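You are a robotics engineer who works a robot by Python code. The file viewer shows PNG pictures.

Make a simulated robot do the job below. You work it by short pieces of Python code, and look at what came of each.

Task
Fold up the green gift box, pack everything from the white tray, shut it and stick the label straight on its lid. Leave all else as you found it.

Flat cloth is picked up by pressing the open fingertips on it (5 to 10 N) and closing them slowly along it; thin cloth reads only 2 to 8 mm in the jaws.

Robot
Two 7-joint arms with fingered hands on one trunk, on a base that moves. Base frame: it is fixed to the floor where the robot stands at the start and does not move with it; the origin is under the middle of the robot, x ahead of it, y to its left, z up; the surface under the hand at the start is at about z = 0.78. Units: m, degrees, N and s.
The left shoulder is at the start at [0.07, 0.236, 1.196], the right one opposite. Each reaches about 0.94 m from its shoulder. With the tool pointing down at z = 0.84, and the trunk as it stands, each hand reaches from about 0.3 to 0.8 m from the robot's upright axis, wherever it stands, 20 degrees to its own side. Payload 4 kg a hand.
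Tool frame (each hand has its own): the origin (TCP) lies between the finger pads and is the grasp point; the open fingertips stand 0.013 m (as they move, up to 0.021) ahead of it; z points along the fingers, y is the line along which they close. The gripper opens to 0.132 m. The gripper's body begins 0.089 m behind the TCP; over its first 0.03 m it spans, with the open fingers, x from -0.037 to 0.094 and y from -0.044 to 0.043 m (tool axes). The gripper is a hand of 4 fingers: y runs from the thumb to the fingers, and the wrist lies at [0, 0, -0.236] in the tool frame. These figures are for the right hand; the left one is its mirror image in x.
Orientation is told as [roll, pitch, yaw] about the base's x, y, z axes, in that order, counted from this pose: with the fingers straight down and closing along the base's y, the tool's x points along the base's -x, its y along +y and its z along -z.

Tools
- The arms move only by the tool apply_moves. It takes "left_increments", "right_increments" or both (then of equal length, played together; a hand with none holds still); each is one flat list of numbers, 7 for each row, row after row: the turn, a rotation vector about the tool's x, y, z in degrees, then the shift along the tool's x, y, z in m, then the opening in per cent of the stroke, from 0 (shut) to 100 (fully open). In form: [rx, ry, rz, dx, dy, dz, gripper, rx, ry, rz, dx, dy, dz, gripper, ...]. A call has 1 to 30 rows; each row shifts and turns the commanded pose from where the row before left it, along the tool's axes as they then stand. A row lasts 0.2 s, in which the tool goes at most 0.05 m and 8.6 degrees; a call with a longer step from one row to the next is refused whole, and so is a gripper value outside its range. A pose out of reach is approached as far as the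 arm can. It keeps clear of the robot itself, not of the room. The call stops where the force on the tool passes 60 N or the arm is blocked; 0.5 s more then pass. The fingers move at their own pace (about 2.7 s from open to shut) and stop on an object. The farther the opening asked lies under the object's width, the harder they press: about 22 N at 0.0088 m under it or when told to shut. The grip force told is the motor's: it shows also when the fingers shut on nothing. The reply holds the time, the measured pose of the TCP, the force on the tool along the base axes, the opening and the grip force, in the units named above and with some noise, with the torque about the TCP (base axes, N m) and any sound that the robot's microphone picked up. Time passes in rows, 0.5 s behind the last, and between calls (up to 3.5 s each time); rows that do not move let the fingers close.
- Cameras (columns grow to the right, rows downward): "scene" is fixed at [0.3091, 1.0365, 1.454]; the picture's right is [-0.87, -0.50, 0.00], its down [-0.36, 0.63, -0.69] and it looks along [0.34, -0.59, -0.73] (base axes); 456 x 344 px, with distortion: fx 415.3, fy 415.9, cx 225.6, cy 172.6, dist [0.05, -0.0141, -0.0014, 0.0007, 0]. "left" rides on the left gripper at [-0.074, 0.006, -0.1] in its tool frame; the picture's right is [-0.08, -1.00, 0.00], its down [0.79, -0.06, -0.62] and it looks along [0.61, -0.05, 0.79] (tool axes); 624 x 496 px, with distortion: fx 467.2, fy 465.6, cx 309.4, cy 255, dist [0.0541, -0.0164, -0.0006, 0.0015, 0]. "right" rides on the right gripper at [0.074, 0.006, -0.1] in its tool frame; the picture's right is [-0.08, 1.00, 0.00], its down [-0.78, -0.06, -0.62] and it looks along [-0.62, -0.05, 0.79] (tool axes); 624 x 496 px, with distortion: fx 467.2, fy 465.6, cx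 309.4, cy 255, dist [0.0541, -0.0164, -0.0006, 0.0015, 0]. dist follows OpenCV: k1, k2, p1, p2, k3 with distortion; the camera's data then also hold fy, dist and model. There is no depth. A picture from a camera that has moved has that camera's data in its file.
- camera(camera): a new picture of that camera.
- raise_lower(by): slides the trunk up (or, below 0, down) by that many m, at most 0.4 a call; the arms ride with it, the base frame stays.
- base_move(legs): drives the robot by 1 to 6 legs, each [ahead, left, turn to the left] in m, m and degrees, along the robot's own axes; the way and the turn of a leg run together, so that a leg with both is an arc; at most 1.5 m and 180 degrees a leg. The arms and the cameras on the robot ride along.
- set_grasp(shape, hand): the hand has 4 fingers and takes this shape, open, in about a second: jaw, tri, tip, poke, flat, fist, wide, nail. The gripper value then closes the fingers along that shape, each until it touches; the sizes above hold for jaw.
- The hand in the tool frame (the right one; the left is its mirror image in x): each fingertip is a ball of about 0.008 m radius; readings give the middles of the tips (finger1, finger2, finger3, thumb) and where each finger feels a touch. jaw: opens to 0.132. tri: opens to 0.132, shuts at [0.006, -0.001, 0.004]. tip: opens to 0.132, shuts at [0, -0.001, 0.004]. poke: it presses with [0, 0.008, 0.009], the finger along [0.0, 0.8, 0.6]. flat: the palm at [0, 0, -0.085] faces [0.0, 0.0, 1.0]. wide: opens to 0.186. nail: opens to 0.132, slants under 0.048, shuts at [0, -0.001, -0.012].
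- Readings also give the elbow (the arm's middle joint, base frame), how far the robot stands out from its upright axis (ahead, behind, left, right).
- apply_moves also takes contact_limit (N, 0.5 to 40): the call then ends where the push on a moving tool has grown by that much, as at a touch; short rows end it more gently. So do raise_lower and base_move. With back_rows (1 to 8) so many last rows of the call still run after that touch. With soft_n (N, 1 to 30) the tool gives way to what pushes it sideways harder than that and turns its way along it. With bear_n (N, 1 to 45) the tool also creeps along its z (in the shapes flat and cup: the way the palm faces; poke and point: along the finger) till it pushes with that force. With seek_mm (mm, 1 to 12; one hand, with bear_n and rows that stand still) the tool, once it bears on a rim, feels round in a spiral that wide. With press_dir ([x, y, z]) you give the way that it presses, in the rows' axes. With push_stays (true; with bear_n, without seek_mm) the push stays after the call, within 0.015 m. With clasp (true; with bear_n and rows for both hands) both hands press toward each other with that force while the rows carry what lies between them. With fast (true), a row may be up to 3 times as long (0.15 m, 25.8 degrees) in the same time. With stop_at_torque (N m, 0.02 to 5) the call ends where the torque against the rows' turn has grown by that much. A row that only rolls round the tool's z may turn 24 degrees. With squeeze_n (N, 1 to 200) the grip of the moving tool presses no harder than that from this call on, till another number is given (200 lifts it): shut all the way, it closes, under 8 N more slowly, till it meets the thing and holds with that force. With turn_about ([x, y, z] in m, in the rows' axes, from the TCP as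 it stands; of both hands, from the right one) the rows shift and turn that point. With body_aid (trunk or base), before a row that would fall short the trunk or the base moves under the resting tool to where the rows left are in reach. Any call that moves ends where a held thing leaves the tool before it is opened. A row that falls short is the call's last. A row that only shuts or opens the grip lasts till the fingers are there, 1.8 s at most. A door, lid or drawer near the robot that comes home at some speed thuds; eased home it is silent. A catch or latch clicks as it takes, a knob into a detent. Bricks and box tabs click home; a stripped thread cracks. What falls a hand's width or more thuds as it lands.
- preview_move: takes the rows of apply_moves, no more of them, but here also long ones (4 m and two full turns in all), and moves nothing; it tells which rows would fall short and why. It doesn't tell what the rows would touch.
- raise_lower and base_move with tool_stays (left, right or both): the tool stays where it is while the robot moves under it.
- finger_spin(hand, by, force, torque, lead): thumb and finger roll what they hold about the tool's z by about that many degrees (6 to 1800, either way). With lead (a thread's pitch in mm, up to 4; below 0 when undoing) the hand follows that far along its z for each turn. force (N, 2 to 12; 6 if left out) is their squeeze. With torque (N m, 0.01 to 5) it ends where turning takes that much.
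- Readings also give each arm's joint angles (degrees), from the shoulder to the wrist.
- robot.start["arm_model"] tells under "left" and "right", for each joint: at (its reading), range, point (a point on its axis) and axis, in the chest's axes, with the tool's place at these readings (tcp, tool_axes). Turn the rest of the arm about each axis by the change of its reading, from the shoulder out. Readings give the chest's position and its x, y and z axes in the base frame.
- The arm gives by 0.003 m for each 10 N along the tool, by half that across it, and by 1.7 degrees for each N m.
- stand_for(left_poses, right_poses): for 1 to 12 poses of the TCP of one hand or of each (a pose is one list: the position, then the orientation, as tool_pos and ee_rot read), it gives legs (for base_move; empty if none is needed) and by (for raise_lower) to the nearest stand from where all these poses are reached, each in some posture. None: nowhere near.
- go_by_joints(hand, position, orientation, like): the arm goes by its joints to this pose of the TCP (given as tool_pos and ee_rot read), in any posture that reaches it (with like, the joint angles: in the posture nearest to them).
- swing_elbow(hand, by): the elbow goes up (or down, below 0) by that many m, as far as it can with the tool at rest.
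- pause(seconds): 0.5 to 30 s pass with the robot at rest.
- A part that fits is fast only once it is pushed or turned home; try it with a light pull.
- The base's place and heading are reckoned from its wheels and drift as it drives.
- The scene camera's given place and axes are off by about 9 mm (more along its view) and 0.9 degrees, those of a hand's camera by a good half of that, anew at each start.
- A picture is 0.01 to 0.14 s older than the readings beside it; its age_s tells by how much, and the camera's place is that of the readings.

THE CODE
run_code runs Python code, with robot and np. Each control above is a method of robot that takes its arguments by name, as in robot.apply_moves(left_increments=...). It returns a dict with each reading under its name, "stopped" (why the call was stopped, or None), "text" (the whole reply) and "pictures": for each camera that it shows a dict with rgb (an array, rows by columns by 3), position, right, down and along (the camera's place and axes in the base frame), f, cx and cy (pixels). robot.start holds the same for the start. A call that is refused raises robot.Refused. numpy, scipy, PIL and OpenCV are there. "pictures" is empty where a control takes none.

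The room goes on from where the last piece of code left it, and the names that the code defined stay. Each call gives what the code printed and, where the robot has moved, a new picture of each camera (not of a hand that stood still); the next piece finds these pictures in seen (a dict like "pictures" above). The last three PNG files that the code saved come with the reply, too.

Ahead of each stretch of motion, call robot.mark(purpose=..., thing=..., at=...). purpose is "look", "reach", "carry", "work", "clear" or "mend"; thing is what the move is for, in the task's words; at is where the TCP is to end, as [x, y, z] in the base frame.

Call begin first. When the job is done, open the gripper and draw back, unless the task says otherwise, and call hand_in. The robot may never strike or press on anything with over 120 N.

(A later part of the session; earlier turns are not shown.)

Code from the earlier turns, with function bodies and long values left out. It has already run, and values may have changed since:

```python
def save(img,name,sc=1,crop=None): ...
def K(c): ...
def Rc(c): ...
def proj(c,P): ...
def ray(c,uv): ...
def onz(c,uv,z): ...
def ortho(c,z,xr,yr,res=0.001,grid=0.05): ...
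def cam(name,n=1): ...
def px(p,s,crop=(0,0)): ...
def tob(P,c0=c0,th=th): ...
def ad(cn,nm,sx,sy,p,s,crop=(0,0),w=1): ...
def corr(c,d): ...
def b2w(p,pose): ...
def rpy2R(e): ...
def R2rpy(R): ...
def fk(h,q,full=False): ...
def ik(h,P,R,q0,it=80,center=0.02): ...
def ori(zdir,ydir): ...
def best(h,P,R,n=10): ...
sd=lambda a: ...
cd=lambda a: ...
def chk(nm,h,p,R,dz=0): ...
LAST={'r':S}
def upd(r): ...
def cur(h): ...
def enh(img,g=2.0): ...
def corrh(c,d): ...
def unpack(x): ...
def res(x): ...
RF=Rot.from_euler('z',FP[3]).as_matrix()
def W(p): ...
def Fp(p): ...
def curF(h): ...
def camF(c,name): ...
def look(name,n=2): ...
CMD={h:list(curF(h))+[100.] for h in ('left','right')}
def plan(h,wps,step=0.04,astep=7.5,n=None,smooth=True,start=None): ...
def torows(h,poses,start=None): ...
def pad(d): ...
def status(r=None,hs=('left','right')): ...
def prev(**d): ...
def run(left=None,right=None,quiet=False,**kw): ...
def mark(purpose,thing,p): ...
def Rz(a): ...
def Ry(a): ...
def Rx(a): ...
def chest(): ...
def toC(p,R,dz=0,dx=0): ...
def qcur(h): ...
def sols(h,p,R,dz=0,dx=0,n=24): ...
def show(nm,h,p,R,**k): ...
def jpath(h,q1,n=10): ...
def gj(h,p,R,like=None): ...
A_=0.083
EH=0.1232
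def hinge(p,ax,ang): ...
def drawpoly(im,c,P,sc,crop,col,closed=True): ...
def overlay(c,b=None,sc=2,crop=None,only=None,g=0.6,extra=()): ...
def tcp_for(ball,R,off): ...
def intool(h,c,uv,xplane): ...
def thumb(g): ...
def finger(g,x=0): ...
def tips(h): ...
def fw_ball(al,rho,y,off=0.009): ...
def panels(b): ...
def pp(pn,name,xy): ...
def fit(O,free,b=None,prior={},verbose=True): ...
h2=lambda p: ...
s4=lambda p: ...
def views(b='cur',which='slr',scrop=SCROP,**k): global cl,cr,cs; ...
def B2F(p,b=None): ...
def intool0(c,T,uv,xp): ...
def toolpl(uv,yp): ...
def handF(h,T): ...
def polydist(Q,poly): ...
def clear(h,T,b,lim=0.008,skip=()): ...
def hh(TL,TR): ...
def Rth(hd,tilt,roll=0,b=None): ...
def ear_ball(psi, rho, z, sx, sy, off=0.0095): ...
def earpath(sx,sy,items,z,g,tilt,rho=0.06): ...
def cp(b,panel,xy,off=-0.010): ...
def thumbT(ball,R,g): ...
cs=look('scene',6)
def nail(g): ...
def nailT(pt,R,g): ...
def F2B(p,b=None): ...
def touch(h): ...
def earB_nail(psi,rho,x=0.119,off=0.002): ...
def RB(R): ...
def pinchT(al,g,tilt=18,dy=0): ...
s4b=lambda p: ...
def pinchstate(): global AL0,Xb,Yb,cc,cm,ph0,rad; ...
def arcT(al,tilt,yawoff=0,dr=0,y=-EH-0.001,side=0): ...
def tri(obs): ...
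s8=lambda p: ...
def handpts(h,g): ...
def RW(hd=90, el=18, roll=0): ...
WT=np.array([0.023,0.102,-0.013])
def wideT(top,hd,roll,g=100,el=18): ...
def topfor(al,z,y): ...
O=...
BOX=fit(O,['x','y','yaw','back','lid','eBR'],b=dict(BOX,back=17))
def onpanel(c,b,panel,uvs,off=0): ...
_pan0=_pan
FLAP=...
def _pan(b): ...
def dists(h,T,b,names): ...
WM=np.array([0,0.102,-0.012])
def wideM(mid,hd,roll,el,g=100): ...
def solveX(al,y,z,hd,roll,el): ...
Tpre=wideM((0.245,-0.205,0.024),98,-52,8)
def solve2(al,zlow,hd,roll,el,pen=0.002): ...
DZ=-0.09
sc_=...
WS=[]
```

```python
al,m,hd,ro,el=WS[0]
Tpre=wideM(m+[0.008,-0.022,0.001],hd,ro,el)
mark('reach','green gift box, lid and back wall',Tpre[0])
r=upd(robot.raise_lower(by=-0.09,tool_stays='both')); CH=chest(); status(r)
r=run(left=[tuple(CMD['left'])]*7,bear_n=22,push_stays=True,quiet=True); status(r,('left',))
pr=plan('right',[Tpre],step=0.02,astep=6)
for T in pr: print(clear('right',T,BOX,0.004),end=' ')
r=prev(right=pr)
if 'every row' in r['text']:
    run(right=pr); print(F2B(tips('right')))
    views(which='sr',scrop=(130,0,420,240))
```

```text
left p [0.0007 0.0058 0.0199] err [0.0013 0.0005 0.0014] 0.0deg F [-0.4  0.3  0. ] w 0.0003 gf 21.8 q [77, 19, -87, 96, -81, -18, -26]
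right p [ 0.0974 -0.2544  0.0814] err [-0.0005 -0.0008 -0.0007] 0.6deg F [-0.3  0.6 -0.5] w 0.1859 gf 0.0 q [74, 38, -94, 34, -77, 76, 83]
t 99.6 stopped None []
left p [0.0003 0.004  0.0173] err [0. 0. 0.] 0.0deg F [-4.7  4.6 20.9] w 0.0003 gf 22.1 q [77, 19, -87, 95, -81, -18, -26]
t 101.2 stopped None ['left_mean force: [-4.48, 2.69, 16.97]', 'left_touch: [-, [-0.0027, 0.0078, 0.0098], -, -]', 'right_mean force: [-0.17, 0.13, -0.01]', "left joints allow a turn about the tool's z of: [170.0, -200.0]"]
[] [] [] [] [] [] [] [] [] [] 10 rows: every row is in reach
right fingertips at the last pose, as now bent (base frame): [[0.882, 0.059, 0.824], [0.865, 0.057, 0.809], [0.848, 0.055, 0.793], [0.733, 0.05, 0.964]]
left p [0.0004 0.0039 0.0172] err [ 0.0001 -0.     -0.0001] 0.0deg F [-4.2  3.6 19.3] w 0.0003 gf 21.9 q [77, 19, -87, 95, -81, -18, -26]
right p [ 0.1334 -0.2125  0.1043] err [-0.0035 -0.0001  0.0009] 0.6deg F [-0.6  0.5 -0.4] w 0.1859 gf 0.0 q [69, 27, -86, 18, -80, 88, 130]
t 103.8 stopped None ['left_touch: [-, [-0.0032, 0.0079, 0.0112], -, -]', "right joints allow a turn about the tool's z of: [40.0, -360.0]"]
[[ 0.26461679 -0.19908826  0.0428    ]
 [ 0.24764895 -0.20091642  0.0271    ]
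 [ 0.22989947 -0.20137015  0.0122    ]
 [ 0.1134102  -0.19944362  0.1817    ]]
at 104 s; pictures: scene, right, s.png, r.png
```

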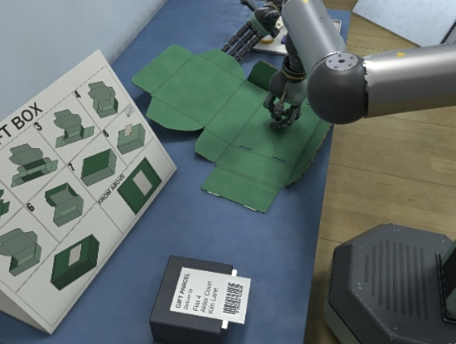

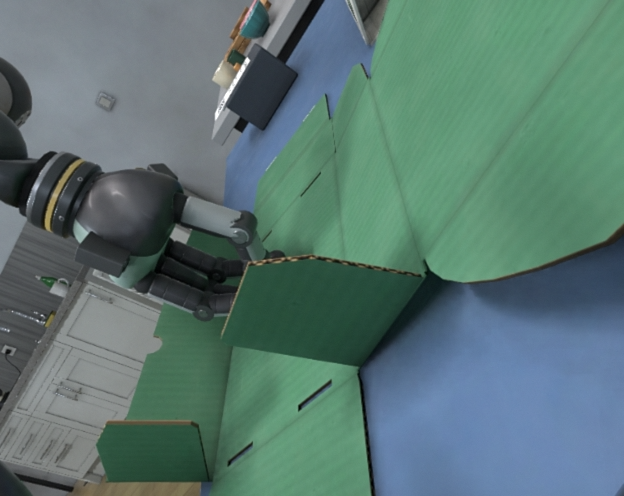

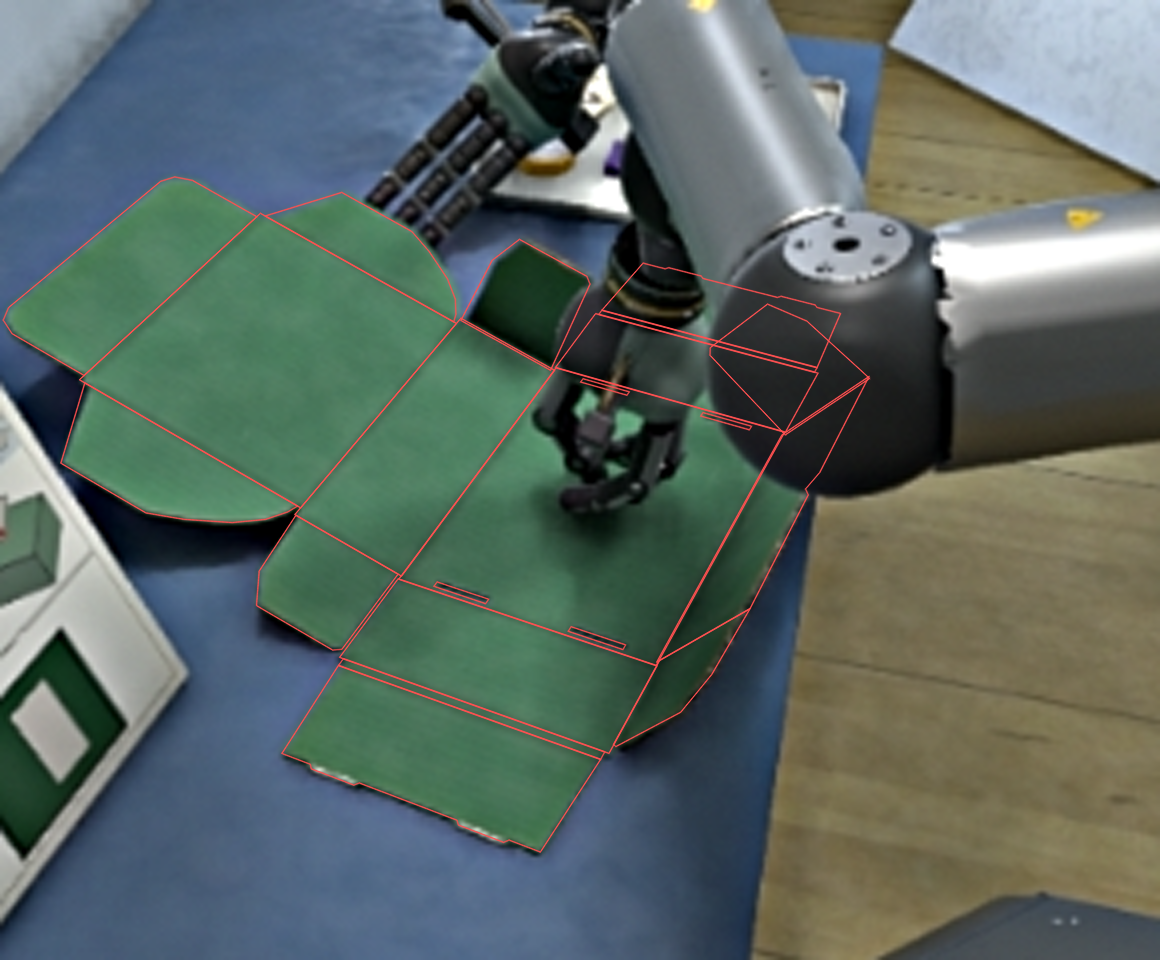

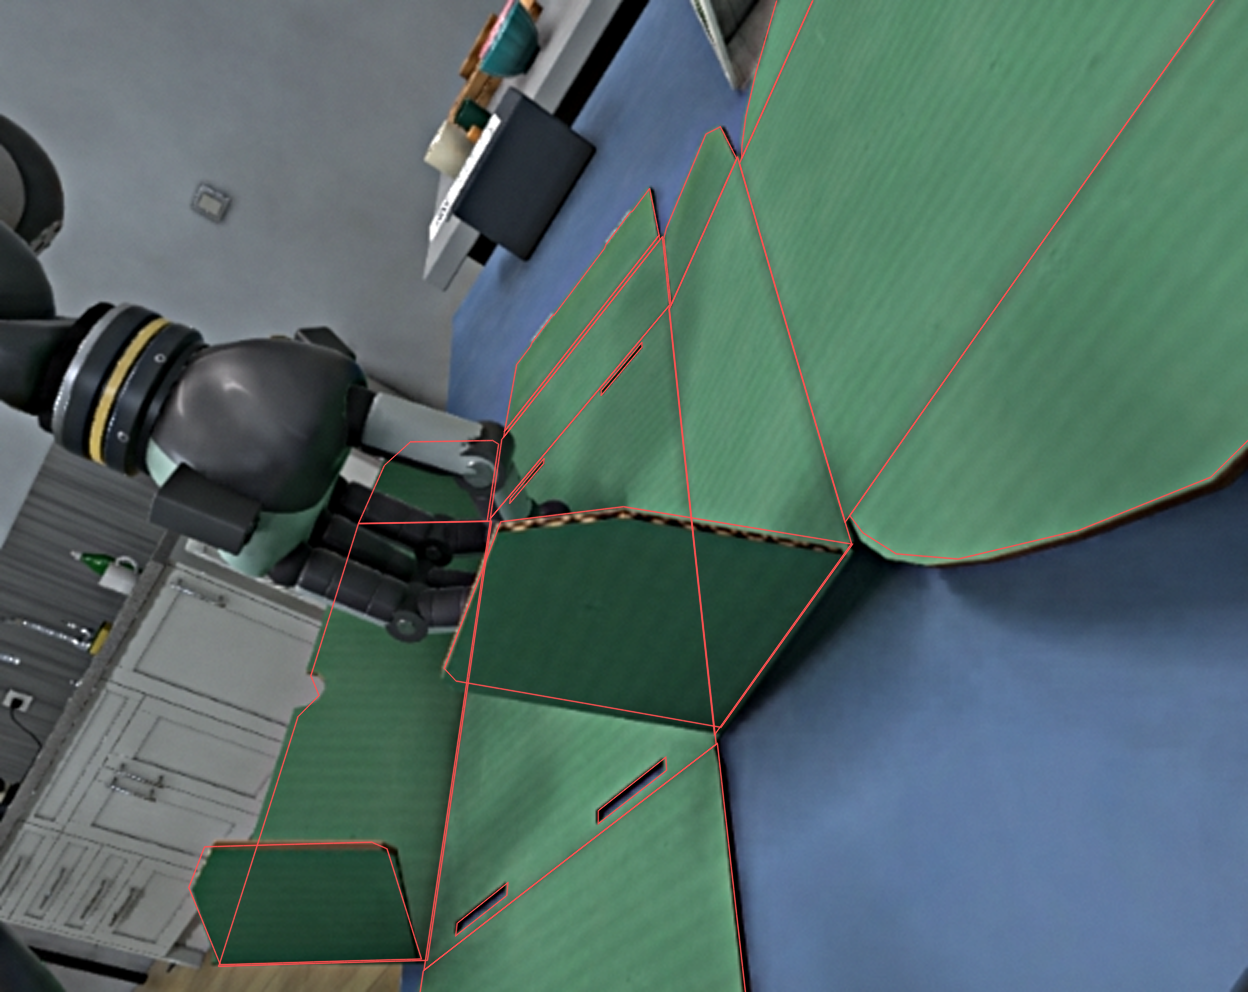

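```python
def ws(i,d=(0,0.004,0)): al,m,hd,ro,el=WS[i]; return wideM(m+np.array(d),hd,ro,el)
wps=[ws(0,(0.011,-0.014,-0.0025)),ws(0,(0.008,0.004,-0.0025)),ws(0,(-0.02,0.005,0.001)),ws(1,(0,0.005,0)),ws(2,(0,0.005,0)),ws(3,(0,0.004,0))]
pr=plan('right',wps,step=0.011,astep=3.5); pr+=[pr[-1]]*2
r=prev(right=pr)
mark('work','green gift box, back wall',pr[-1][0])
r=run(right=pr); print(F2B(tips('right')).round(3),touch('right'))
BOX['back']=47
views(which='sr',scrop=(130,0,420,240))
```

```text
18 rows: every row is in reach
right fingertips at the last pose, as now bent (base frame): [[0.762, 0.121, 0.836], [0.753, 0.115, 0.816], [0.744, 0.108, 0.796], [0.578, 0.075, 0.914]]
left p [0.0006 0.0038 0.0172] err [ 0.0004 -0.0002 -0.0001] 0.1deg F [-3.6  4.5 19.9] w 0.0003 gf 21.9 q [77, 19, -87, 95, -81, -18, -27]
right p [ 0.0127 -0.1376  0.0801] err [-0.003   0.0001 -0.0011] 0.6deg F [-0.3 -3.1 -2.3] w 0.186 gf 0.0 q [39, 45, -42, 74, -70, 45, 133]
t 108.0 stopped None ['left_mean force: [-5.8, 3.67, 20.32]', 'left_touch: [-, [-0.0028, 0.0079, 0.0098], -, -]', 'right_mean force: [1.29, -2.4, -2.17]', 'right_touch: [[0.0282, 0.093, -0.0243], -, -, -]', "right joints allow a turn about the tool's z of: [40.0, -360.0]"]
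[[ 0.152 -0.132  0.052]
 [ 0.14  -0.136  0.034]
 [ 0.129 -0.141  0.014]
 [-0.038 -0.163  0.131]] [[0.0282, 0.093, -0.0243], None, None, None]
at 108 s; pictures: scene, right, s.png, r.png
```

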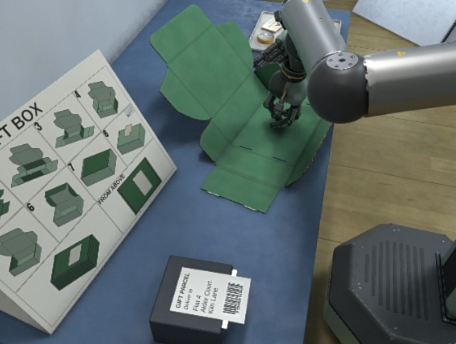

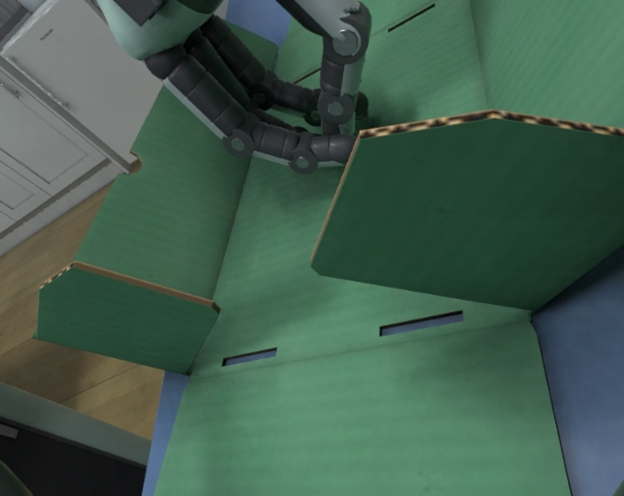

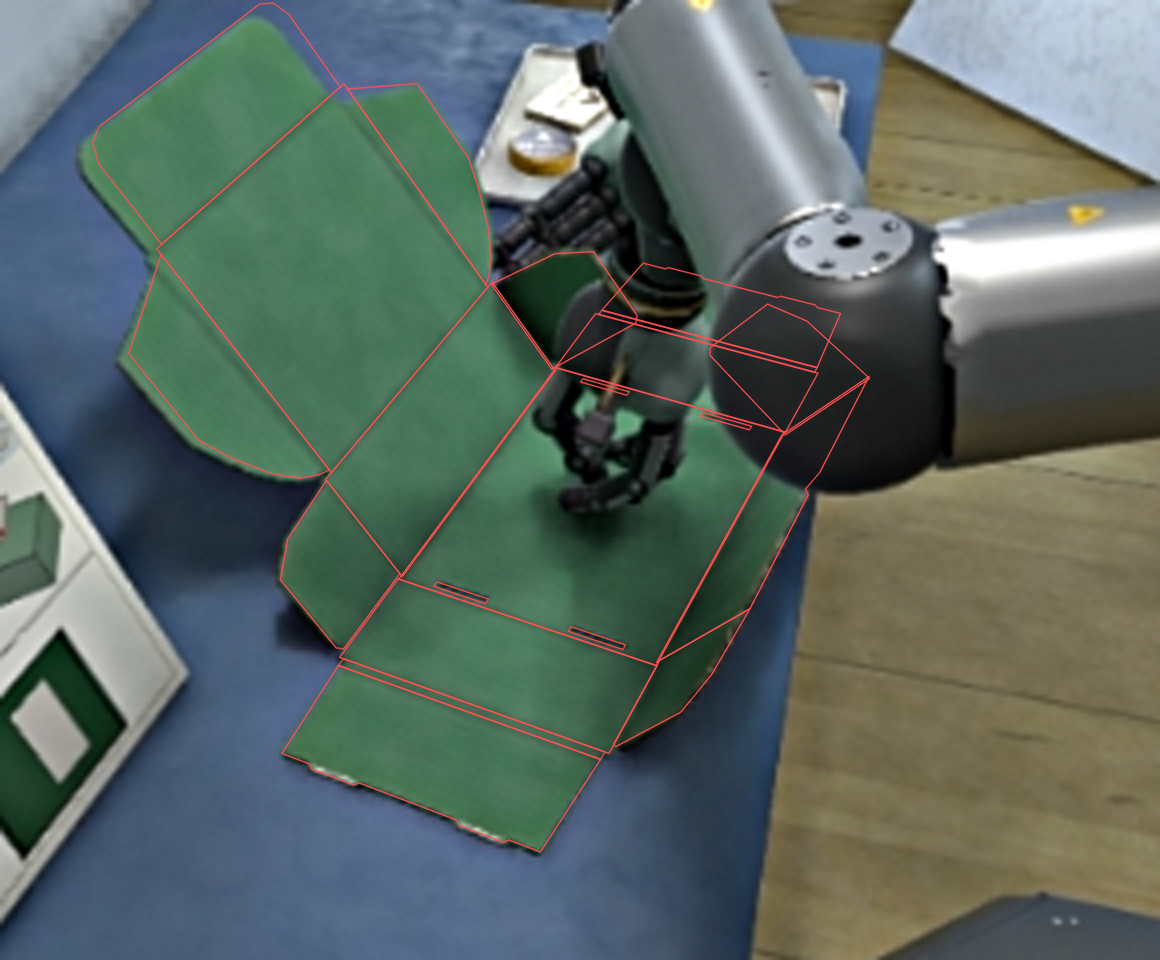

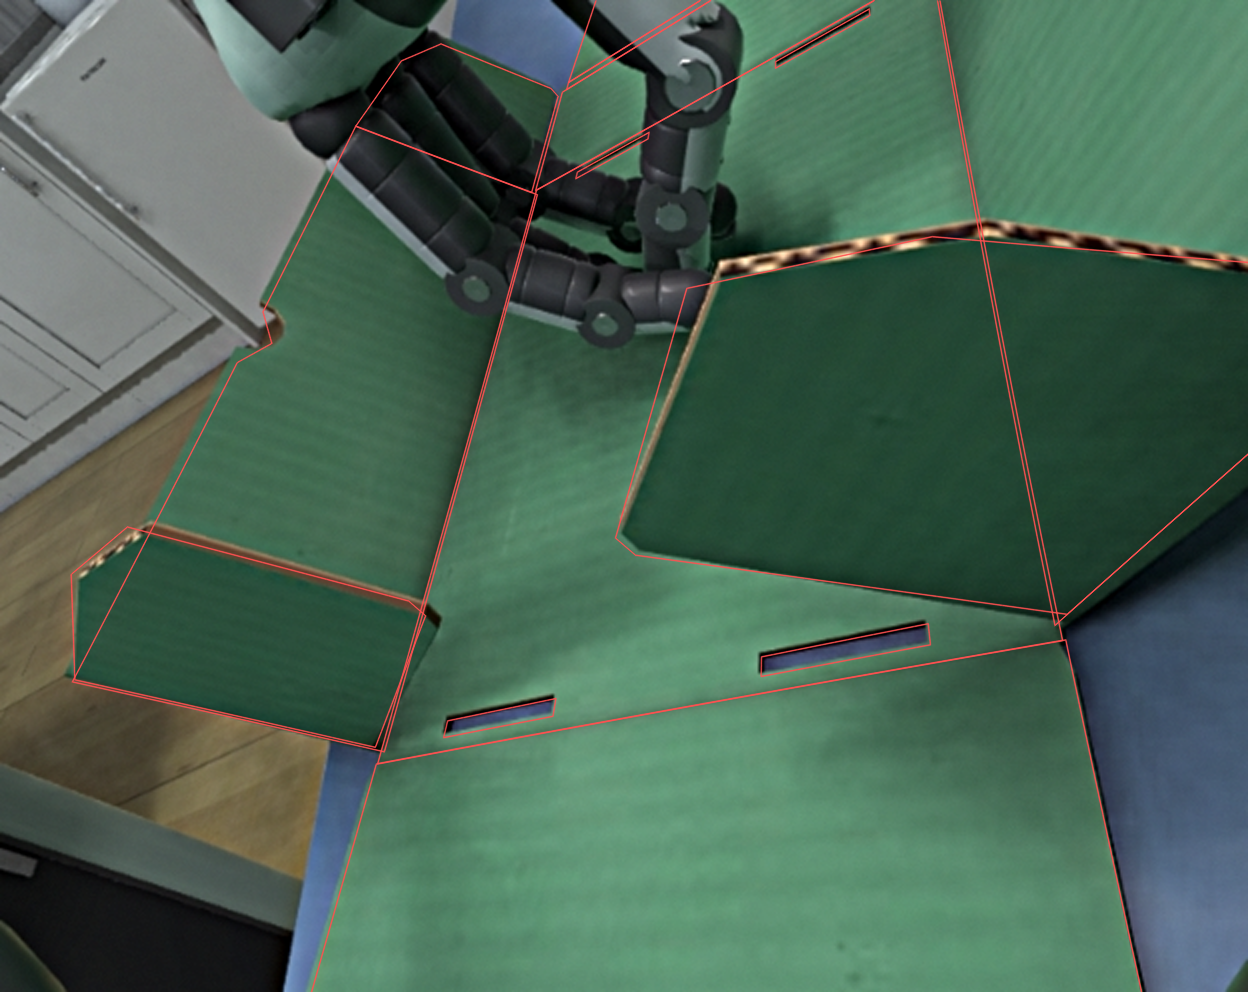

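```python
wps=[ws(4,(0,0.003,0)),ws(5,(0,0.002,0)),ws(6,(0.0,0.002,0))]
pr=plan('right',wps,step=0.006,astep=2.5); pr+=[pr[-1]]*3
r=prev(right=pr)
mark('work','green gift box, back wall',pr[-1][0])
r=run(right=pr); print(F2B(tips('right')).round(3),touch('right'),r['right_fingertips'])
BOX['back']=89
views(which='slr',scrop=(130,0,420,240))
```

```text
18 rows: every row is in reach
right fingertips at the last pose, as now bent (base frame): [[0.706, 0.142, 0.843], [0.706, 0.137, 0.82], [0.71, 0.131, 0.798], [0.509, 0.085, 0.805]]
left p [0.0006 0.0038 0.0156] err [ 0.0004 -0.0002 -0.0017] 0.1deg F [-4.6  5.2 21.7] w 0.0003 gf 21.9 q [77, 19, -87, 95, -80, -18, -27]
right p [-0.0354 -0.11    0.0295] err [-0.0002 -0.0023  0.0022] 1.3deg F [ 3.2 -5.1  3.2] w 0.186 gf 0.0 q [25, 50, -41, 93, -53, 32, 110]
t 111.9 stopped None ['left_mean force: [-5.49, 4.23, 21.3]', 'left_touch: [-, [-0.0026, 0.0079, 0.0102], -, -]', 'right_mean force: [3.93, -4.54, 2.08]', 'right_touch: [[0.0252, 0.0888, -0.027], -, -, -]', "right joints allow a turn about the tool's z of: [70.0, -320.0]"]
[[ 0.096 -0.108  0.065]
 [ 0.097 -0.114  0.043]
 [ 0.1   -0.12   0.021]
 [-0.103 -0.149  0.024]] [[0.0252, 0.0888, -0.027], None, None, None] [[0.0229, 0.1045, -0.0137], [0.0005, 0.1029, -0.0134], [-0.0227, 0.1027, -0.0128], [-0.0009, -0.1018, -0.0161]]
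at 112 s; pictures: scene, right, s.png, l.png, r.png
```

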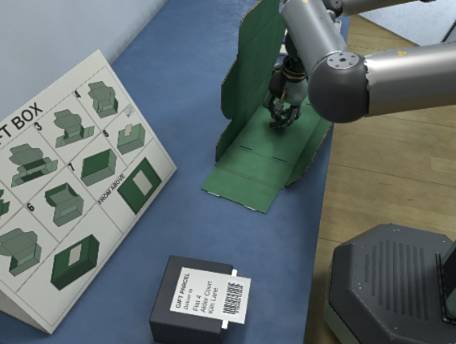

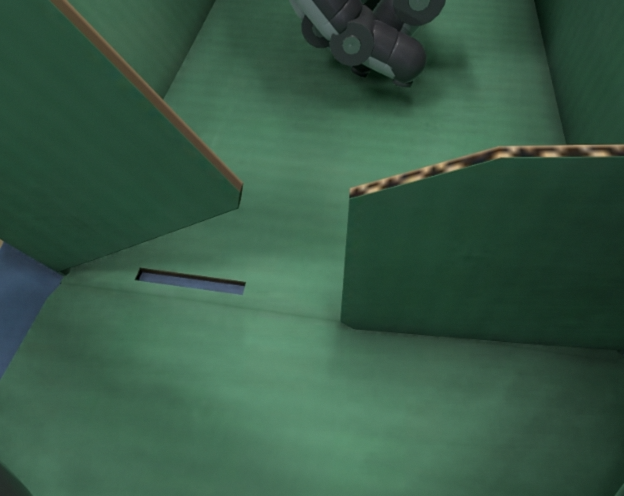

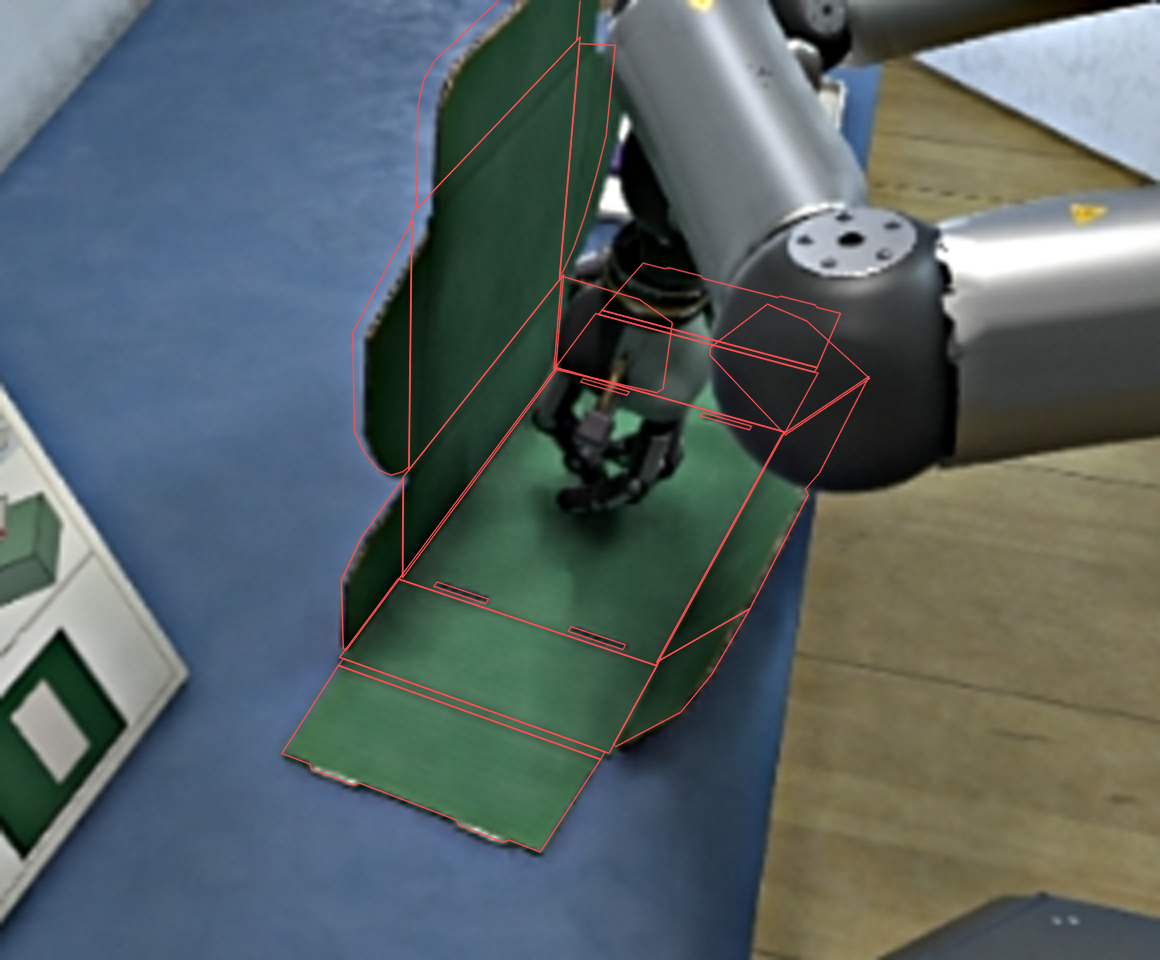

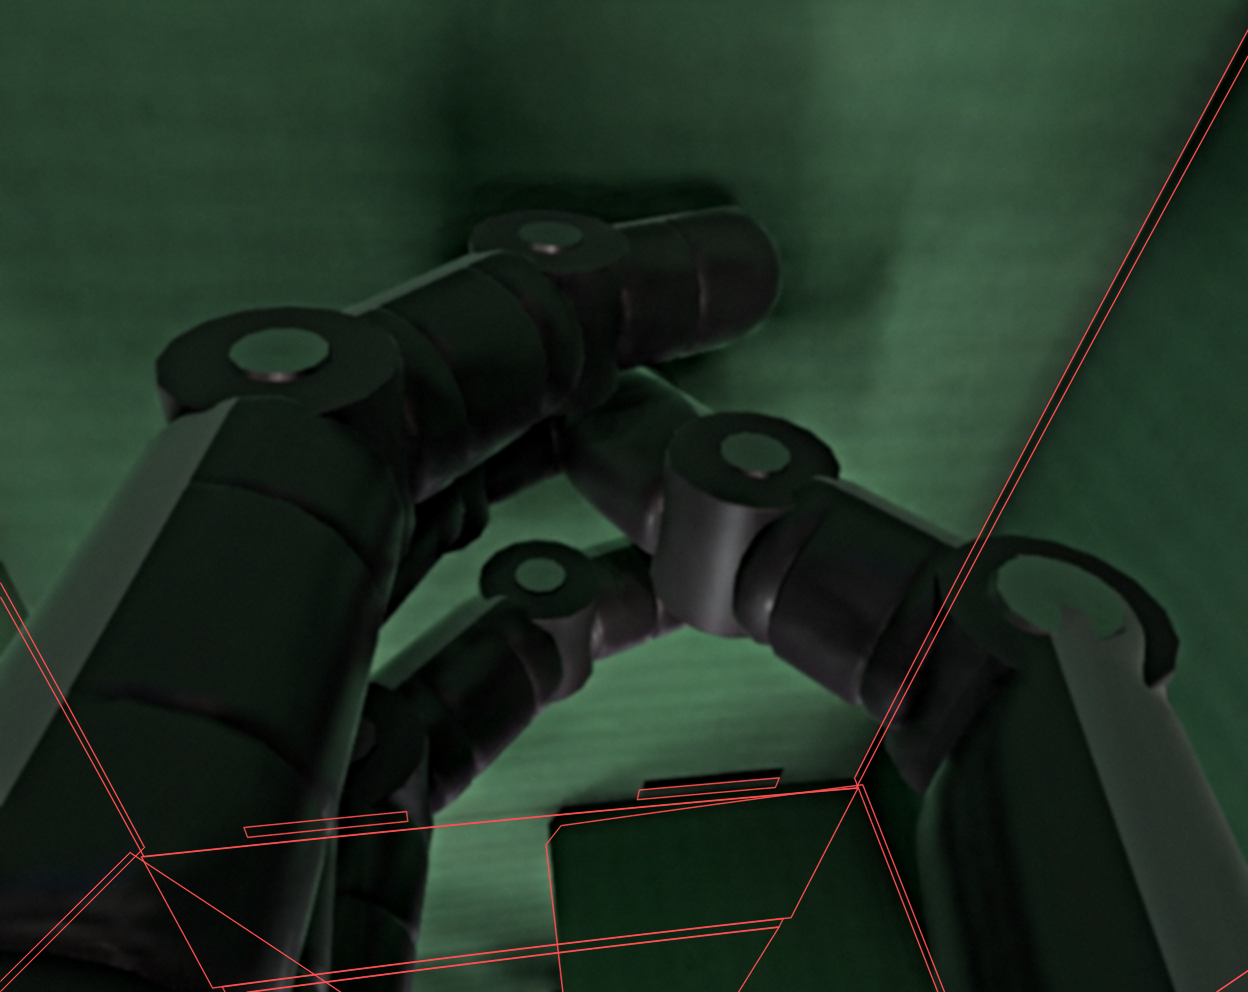

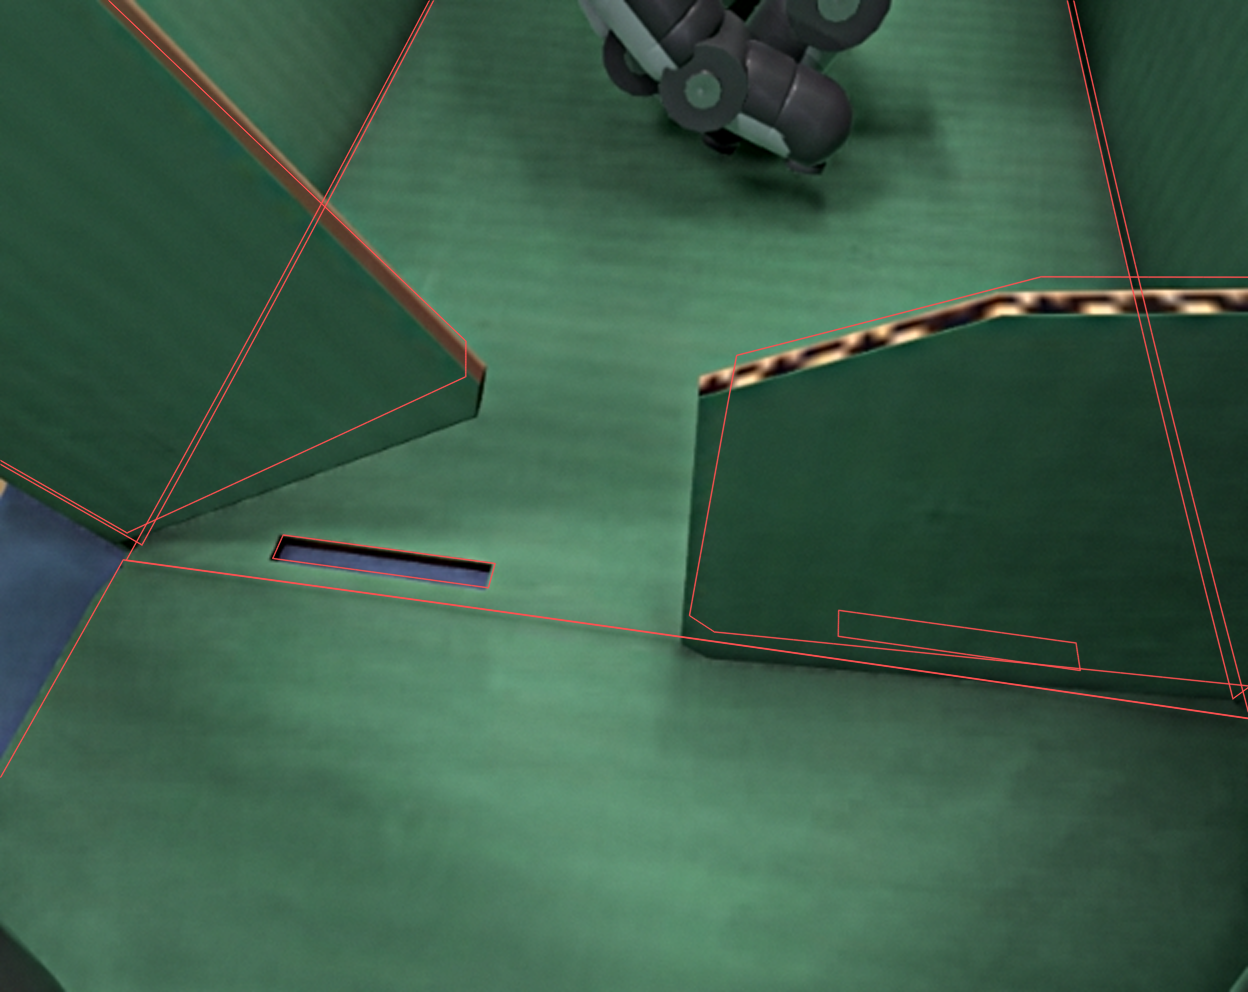

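```python
O=[(cr,'eFR',(-0.0855,-0.198,-0.002),h2((477,417))),(cr,'eFR',(-0.0896,-0.202,-0.002),h2((481,378))),(cr,'eFR',((-0.0896,-0.202,-0.002),(-0.1417,-0.202,-0.002)),h2((105,0))),(cr,'eFR',((-0.09,-EH-0.001,-0.002),(-0.15,-EH-0.001,-0.002)),h2((0,478))),
(cr,'eBR',(0.1417,-0.202,-0.002),h2((700,397))),(cr,'eBR',(0.1538,-0.1778,-0.002),h2((1001,317))),(cr,'eBR',(0.0896,-0.202,-0.002),h2((682,642))),(cr,'eBR',(0.0855,-0.198,-0.002),h2((712,658))),
(cr,'base',(-0.0611,-0.1182),h2((280,535))),(cr,'base',(-0.0267,-0.1182),h2((493,563))),(cr,'base',(-0.0267,-0.1227),h2((488,588))),(cr,'base',(-0.0611,-0.1227),h2((270,561))),(cr,'base',((A_,0),(A_,0.1)),h2((1072,0))),
(cs,'iL',(0.0767,0.2858),s4b((287,755))),(cs,'iL',(-0.0767,0.2858),s4b((544,853))),(cs,'lid',(0.322,0.113),s4b((431,213))),(cs,'dL',(0.2904,0.1832),s4b((366,340))),(cs,'lid',(0.1617,0.1157),s4b((414,468))),(cs,'front',((-0.16,0.02),(-0.16,0.1)),s4b((765,590)))]
BOX=fit(O,['x','y','yaw','back','lid','front','eFR','eBR'])
pm,Rm=curF('right'); topm=F2B(pm+Rm@WT); topc=F2B(CMD['right'][0]+CMD['right'][1]@WT); print(topm,topc)
THW=np.array([0,-0.1015,-0.016])
for hd,ro,el,top in [(98,8,20,(0.0945,-0.108,0.066)),(95,9,21,(0.0945,-0.108,0.067)),(92,9,21,(0.0945,-0.109,0.067)),(90,9,21,(0.0945,-0.109,0.067)),(89,5,20,(0.0945,-0.110,0.066)),(89,0,18,(0.0945,-0.111,0.064))]:
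    T=wideT(top,hd,ro,100,el); th_=F2B(T[0]+T[1]@THW)
    fr=next(f for f in np.arange(BOX['front'],95,1) if dists('right',T,dict(BOX,front=f),('front',))[0]>-0.001 or f>93)
    print(hd,ro,th_.round(3),'front->',round(fr),clear('right',T,BOX,0.004))
```

```text
{'x': -0.0079, 'y': 0.0043, 'yaw': -11.0, 'back': 91.3, 'lid': -0.4, 'front': 55.8, 'eFR': 90.0, 'eBR': 86.2} res [2.3 0.8 1.1 1.7 2.9 1.9 1.2 1.3 0.9 0.8 1.1 0.4 0.8 0.7 0.3 0.5 0.9 0.3
 2. ]
[ 0.09370096 -0.10755223  0.06422201] [ 0.09393619 -0.1037303   0.06017452]
98 8 [-0.101 -0.146  0.017] front-> 56 ['back:f1dist -1o', 'lid:f1dist 3o', 'eBR:f1dist -1o', 'dR:f1mid 0o']
95 9 [-0.102 -0.136  0.015] front-> 56 ['back:f1mid -2o', 'lid:f1dist 2o', 'eBR:f1mid -2o', 'dR:f1mid -1o']
92 9 [-0.103 -0.127  0.015] front-> 57 ['front:thdist -1o', 'back:f1dist -2o', 'lid:f1dist 2o', 'eFR:thdist -1o', 'eBR:f1dist -2o', 'dR:f1mid -1o']
90 9 [-0.103 -0.12   0.015] front-> 72 ['front:thdist -6o', 'back:f1mid -3o', 'lid:f1dist 1o', 'eFR:thdist -6o', 'eBR:f1mid -3o', 'dR:f1mid -2o']
89 5 [-0.107 -0.117  0.028] front-> 77 ['front:thdist -9i', 'back:f1dist -2o', 'lid:f1dist 2o', 'eFR:thdist -9o', 'eBR:f1dist -2o', 'dR:f1mid -1o']
89 0 [-0.109 -0.117  0.043] front-> 78 ['front:thtip -8o', 'back:f1dist -2o', 'eFR:thdist -10o', 'eBR:f1dist -2o', 'dR:f1mid 2o']
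at 112 s; pictures: none, as the robot has not moved
```

```python
wps=[wideT((0.0942,-0.1055,0.064),98,8,100,20),wideT((0.0942,-0.1065,0.065),94,10,100,21),wideT((0.0942,-0.107,0.065),90.5,10,100,21)]
for T in wps: print(F2B(T[0]+T[1]@THW).round(3),clear('right',T,BOX,0.004))
pr=plan('right',wps,step=0.005,astep=1.6); pr+=[pr[-1]]*3
prev(right=pr)
mark('reach','green gift box, front wall',pr[-1][0])
r=run(right=pr); print(F2B(tips('right')).round(4),touch('right'),r['right_fingertips'])
def fbox(h): 
    r=LAST['r']; return (np.array(r.get(h+'_mean force',r[h+'_force']))@RF@Rz(BOX['yaw'])).round(1)
print(fbox('right'),fbox('left'))
views(which='r')
```

```text
[-0.101 -0.144  0.015] ['back:f1mid -3o', 'lid:f1dist 3o', 'eBR:f1mid -3o', 'dR:f1mid 1o']
[-0.101 -0.131  0.01 ] ['front:thtip 3o', 'back:f1mid -3o', 'lid:f1dist 2o', 'eFR:thtip 3o', 'eBR:f1mid -3o', 'dR:f1mid -0o', 'table:thtip 2']
[-0.103 -0.12   0.01 ] ['front:thdist -4o', 'back:f1mid -4o', 'lid:f1dist 1o', 'eFR:thdist -4o', 'eBR:f1mid -4o', 'dR:f1mid -1o', 'table:thtip 2']
12 rows: every row is in reach
right fingertips at the last pose, as now bent (base frame): [[0.705, 0.139, 0.848], [0.708, 0.132, 0.826], [0.713, 0.124, 0.805], [0.508, 0.113, 0.789]]
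left p [0.0008 0.0037 0.0157] err [ 0.0006 -0.0003 -0.0016] 0.2deg F [-3.8  5.  20.5] w 0.0003 gf 21.9 q [77, 19, -87, 95, -81, -18, -27]
right p [-0.0294 -0.0997  0.0226] err [-0.0001 -0.0022  0.001 ] 1.0deg F [ 6.2 -6.1 -0.9] w 0.186 gf 0.1 q [16, 52, -36, 103, -41, 18, 114]
t 114.4 stopped None ['left_mean force: [-6.4, 3.92, 21.3]', 'left_touch: [-, [-0.0028, 0.0078, 0.0096], -, -]', 'right_mean force: [7.1, -4.29, -1.36]', 'right_touch: [[0.0253, 0.0888, -0.0251], -, -, [0.0046, -0.0934, -0.0167]]', "right joints allow a turn about the tool's z of: [70.0, -300.0]"]
[[ 0.0946 -0.1106  0.0655]
 [ 0.099  -0.1193  0.0452]
 [ 0.1025 -0.1269  0.0236]
 [-0.1036 -0.1212  0.011 ]] [[0.0253, 0.0888, -0.0251], None, None, [0.0046, -0.0934, -0.0167]] [[0.023, 0.102, -0.0125], [0.0005, 0.1029, -0.0134], [-0.0227, 0.1027, -0.0128], [0.0001, -0.1025, -0.0169]]
[ 6.8 -4.8 -1.4] [-6.1  4.4 21.3]
at 114 s; pictures: scene, right, r.png
```

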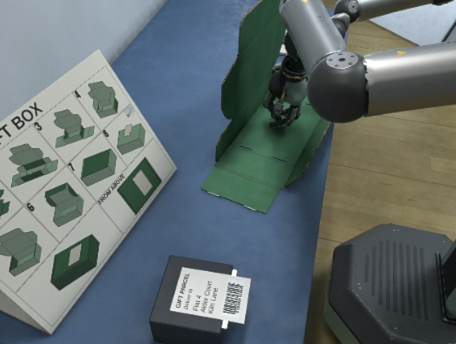

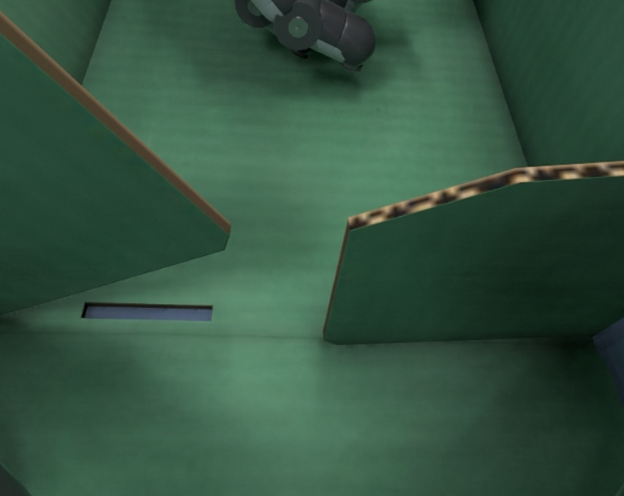

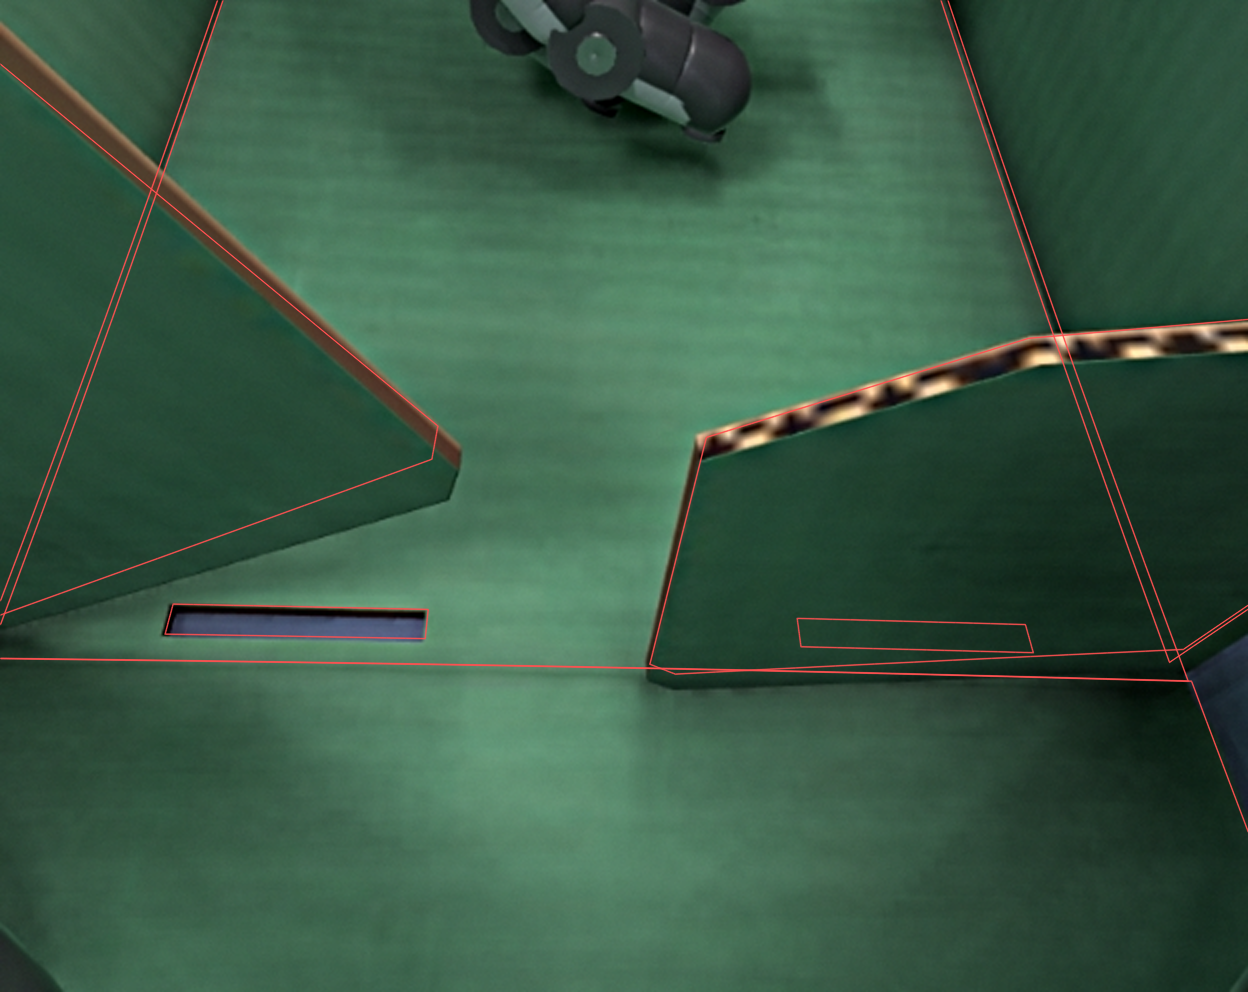

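```python
import inspect
views(BOX)
```

```text
at 114 s; pictures: s.png, l.png, r.png
```

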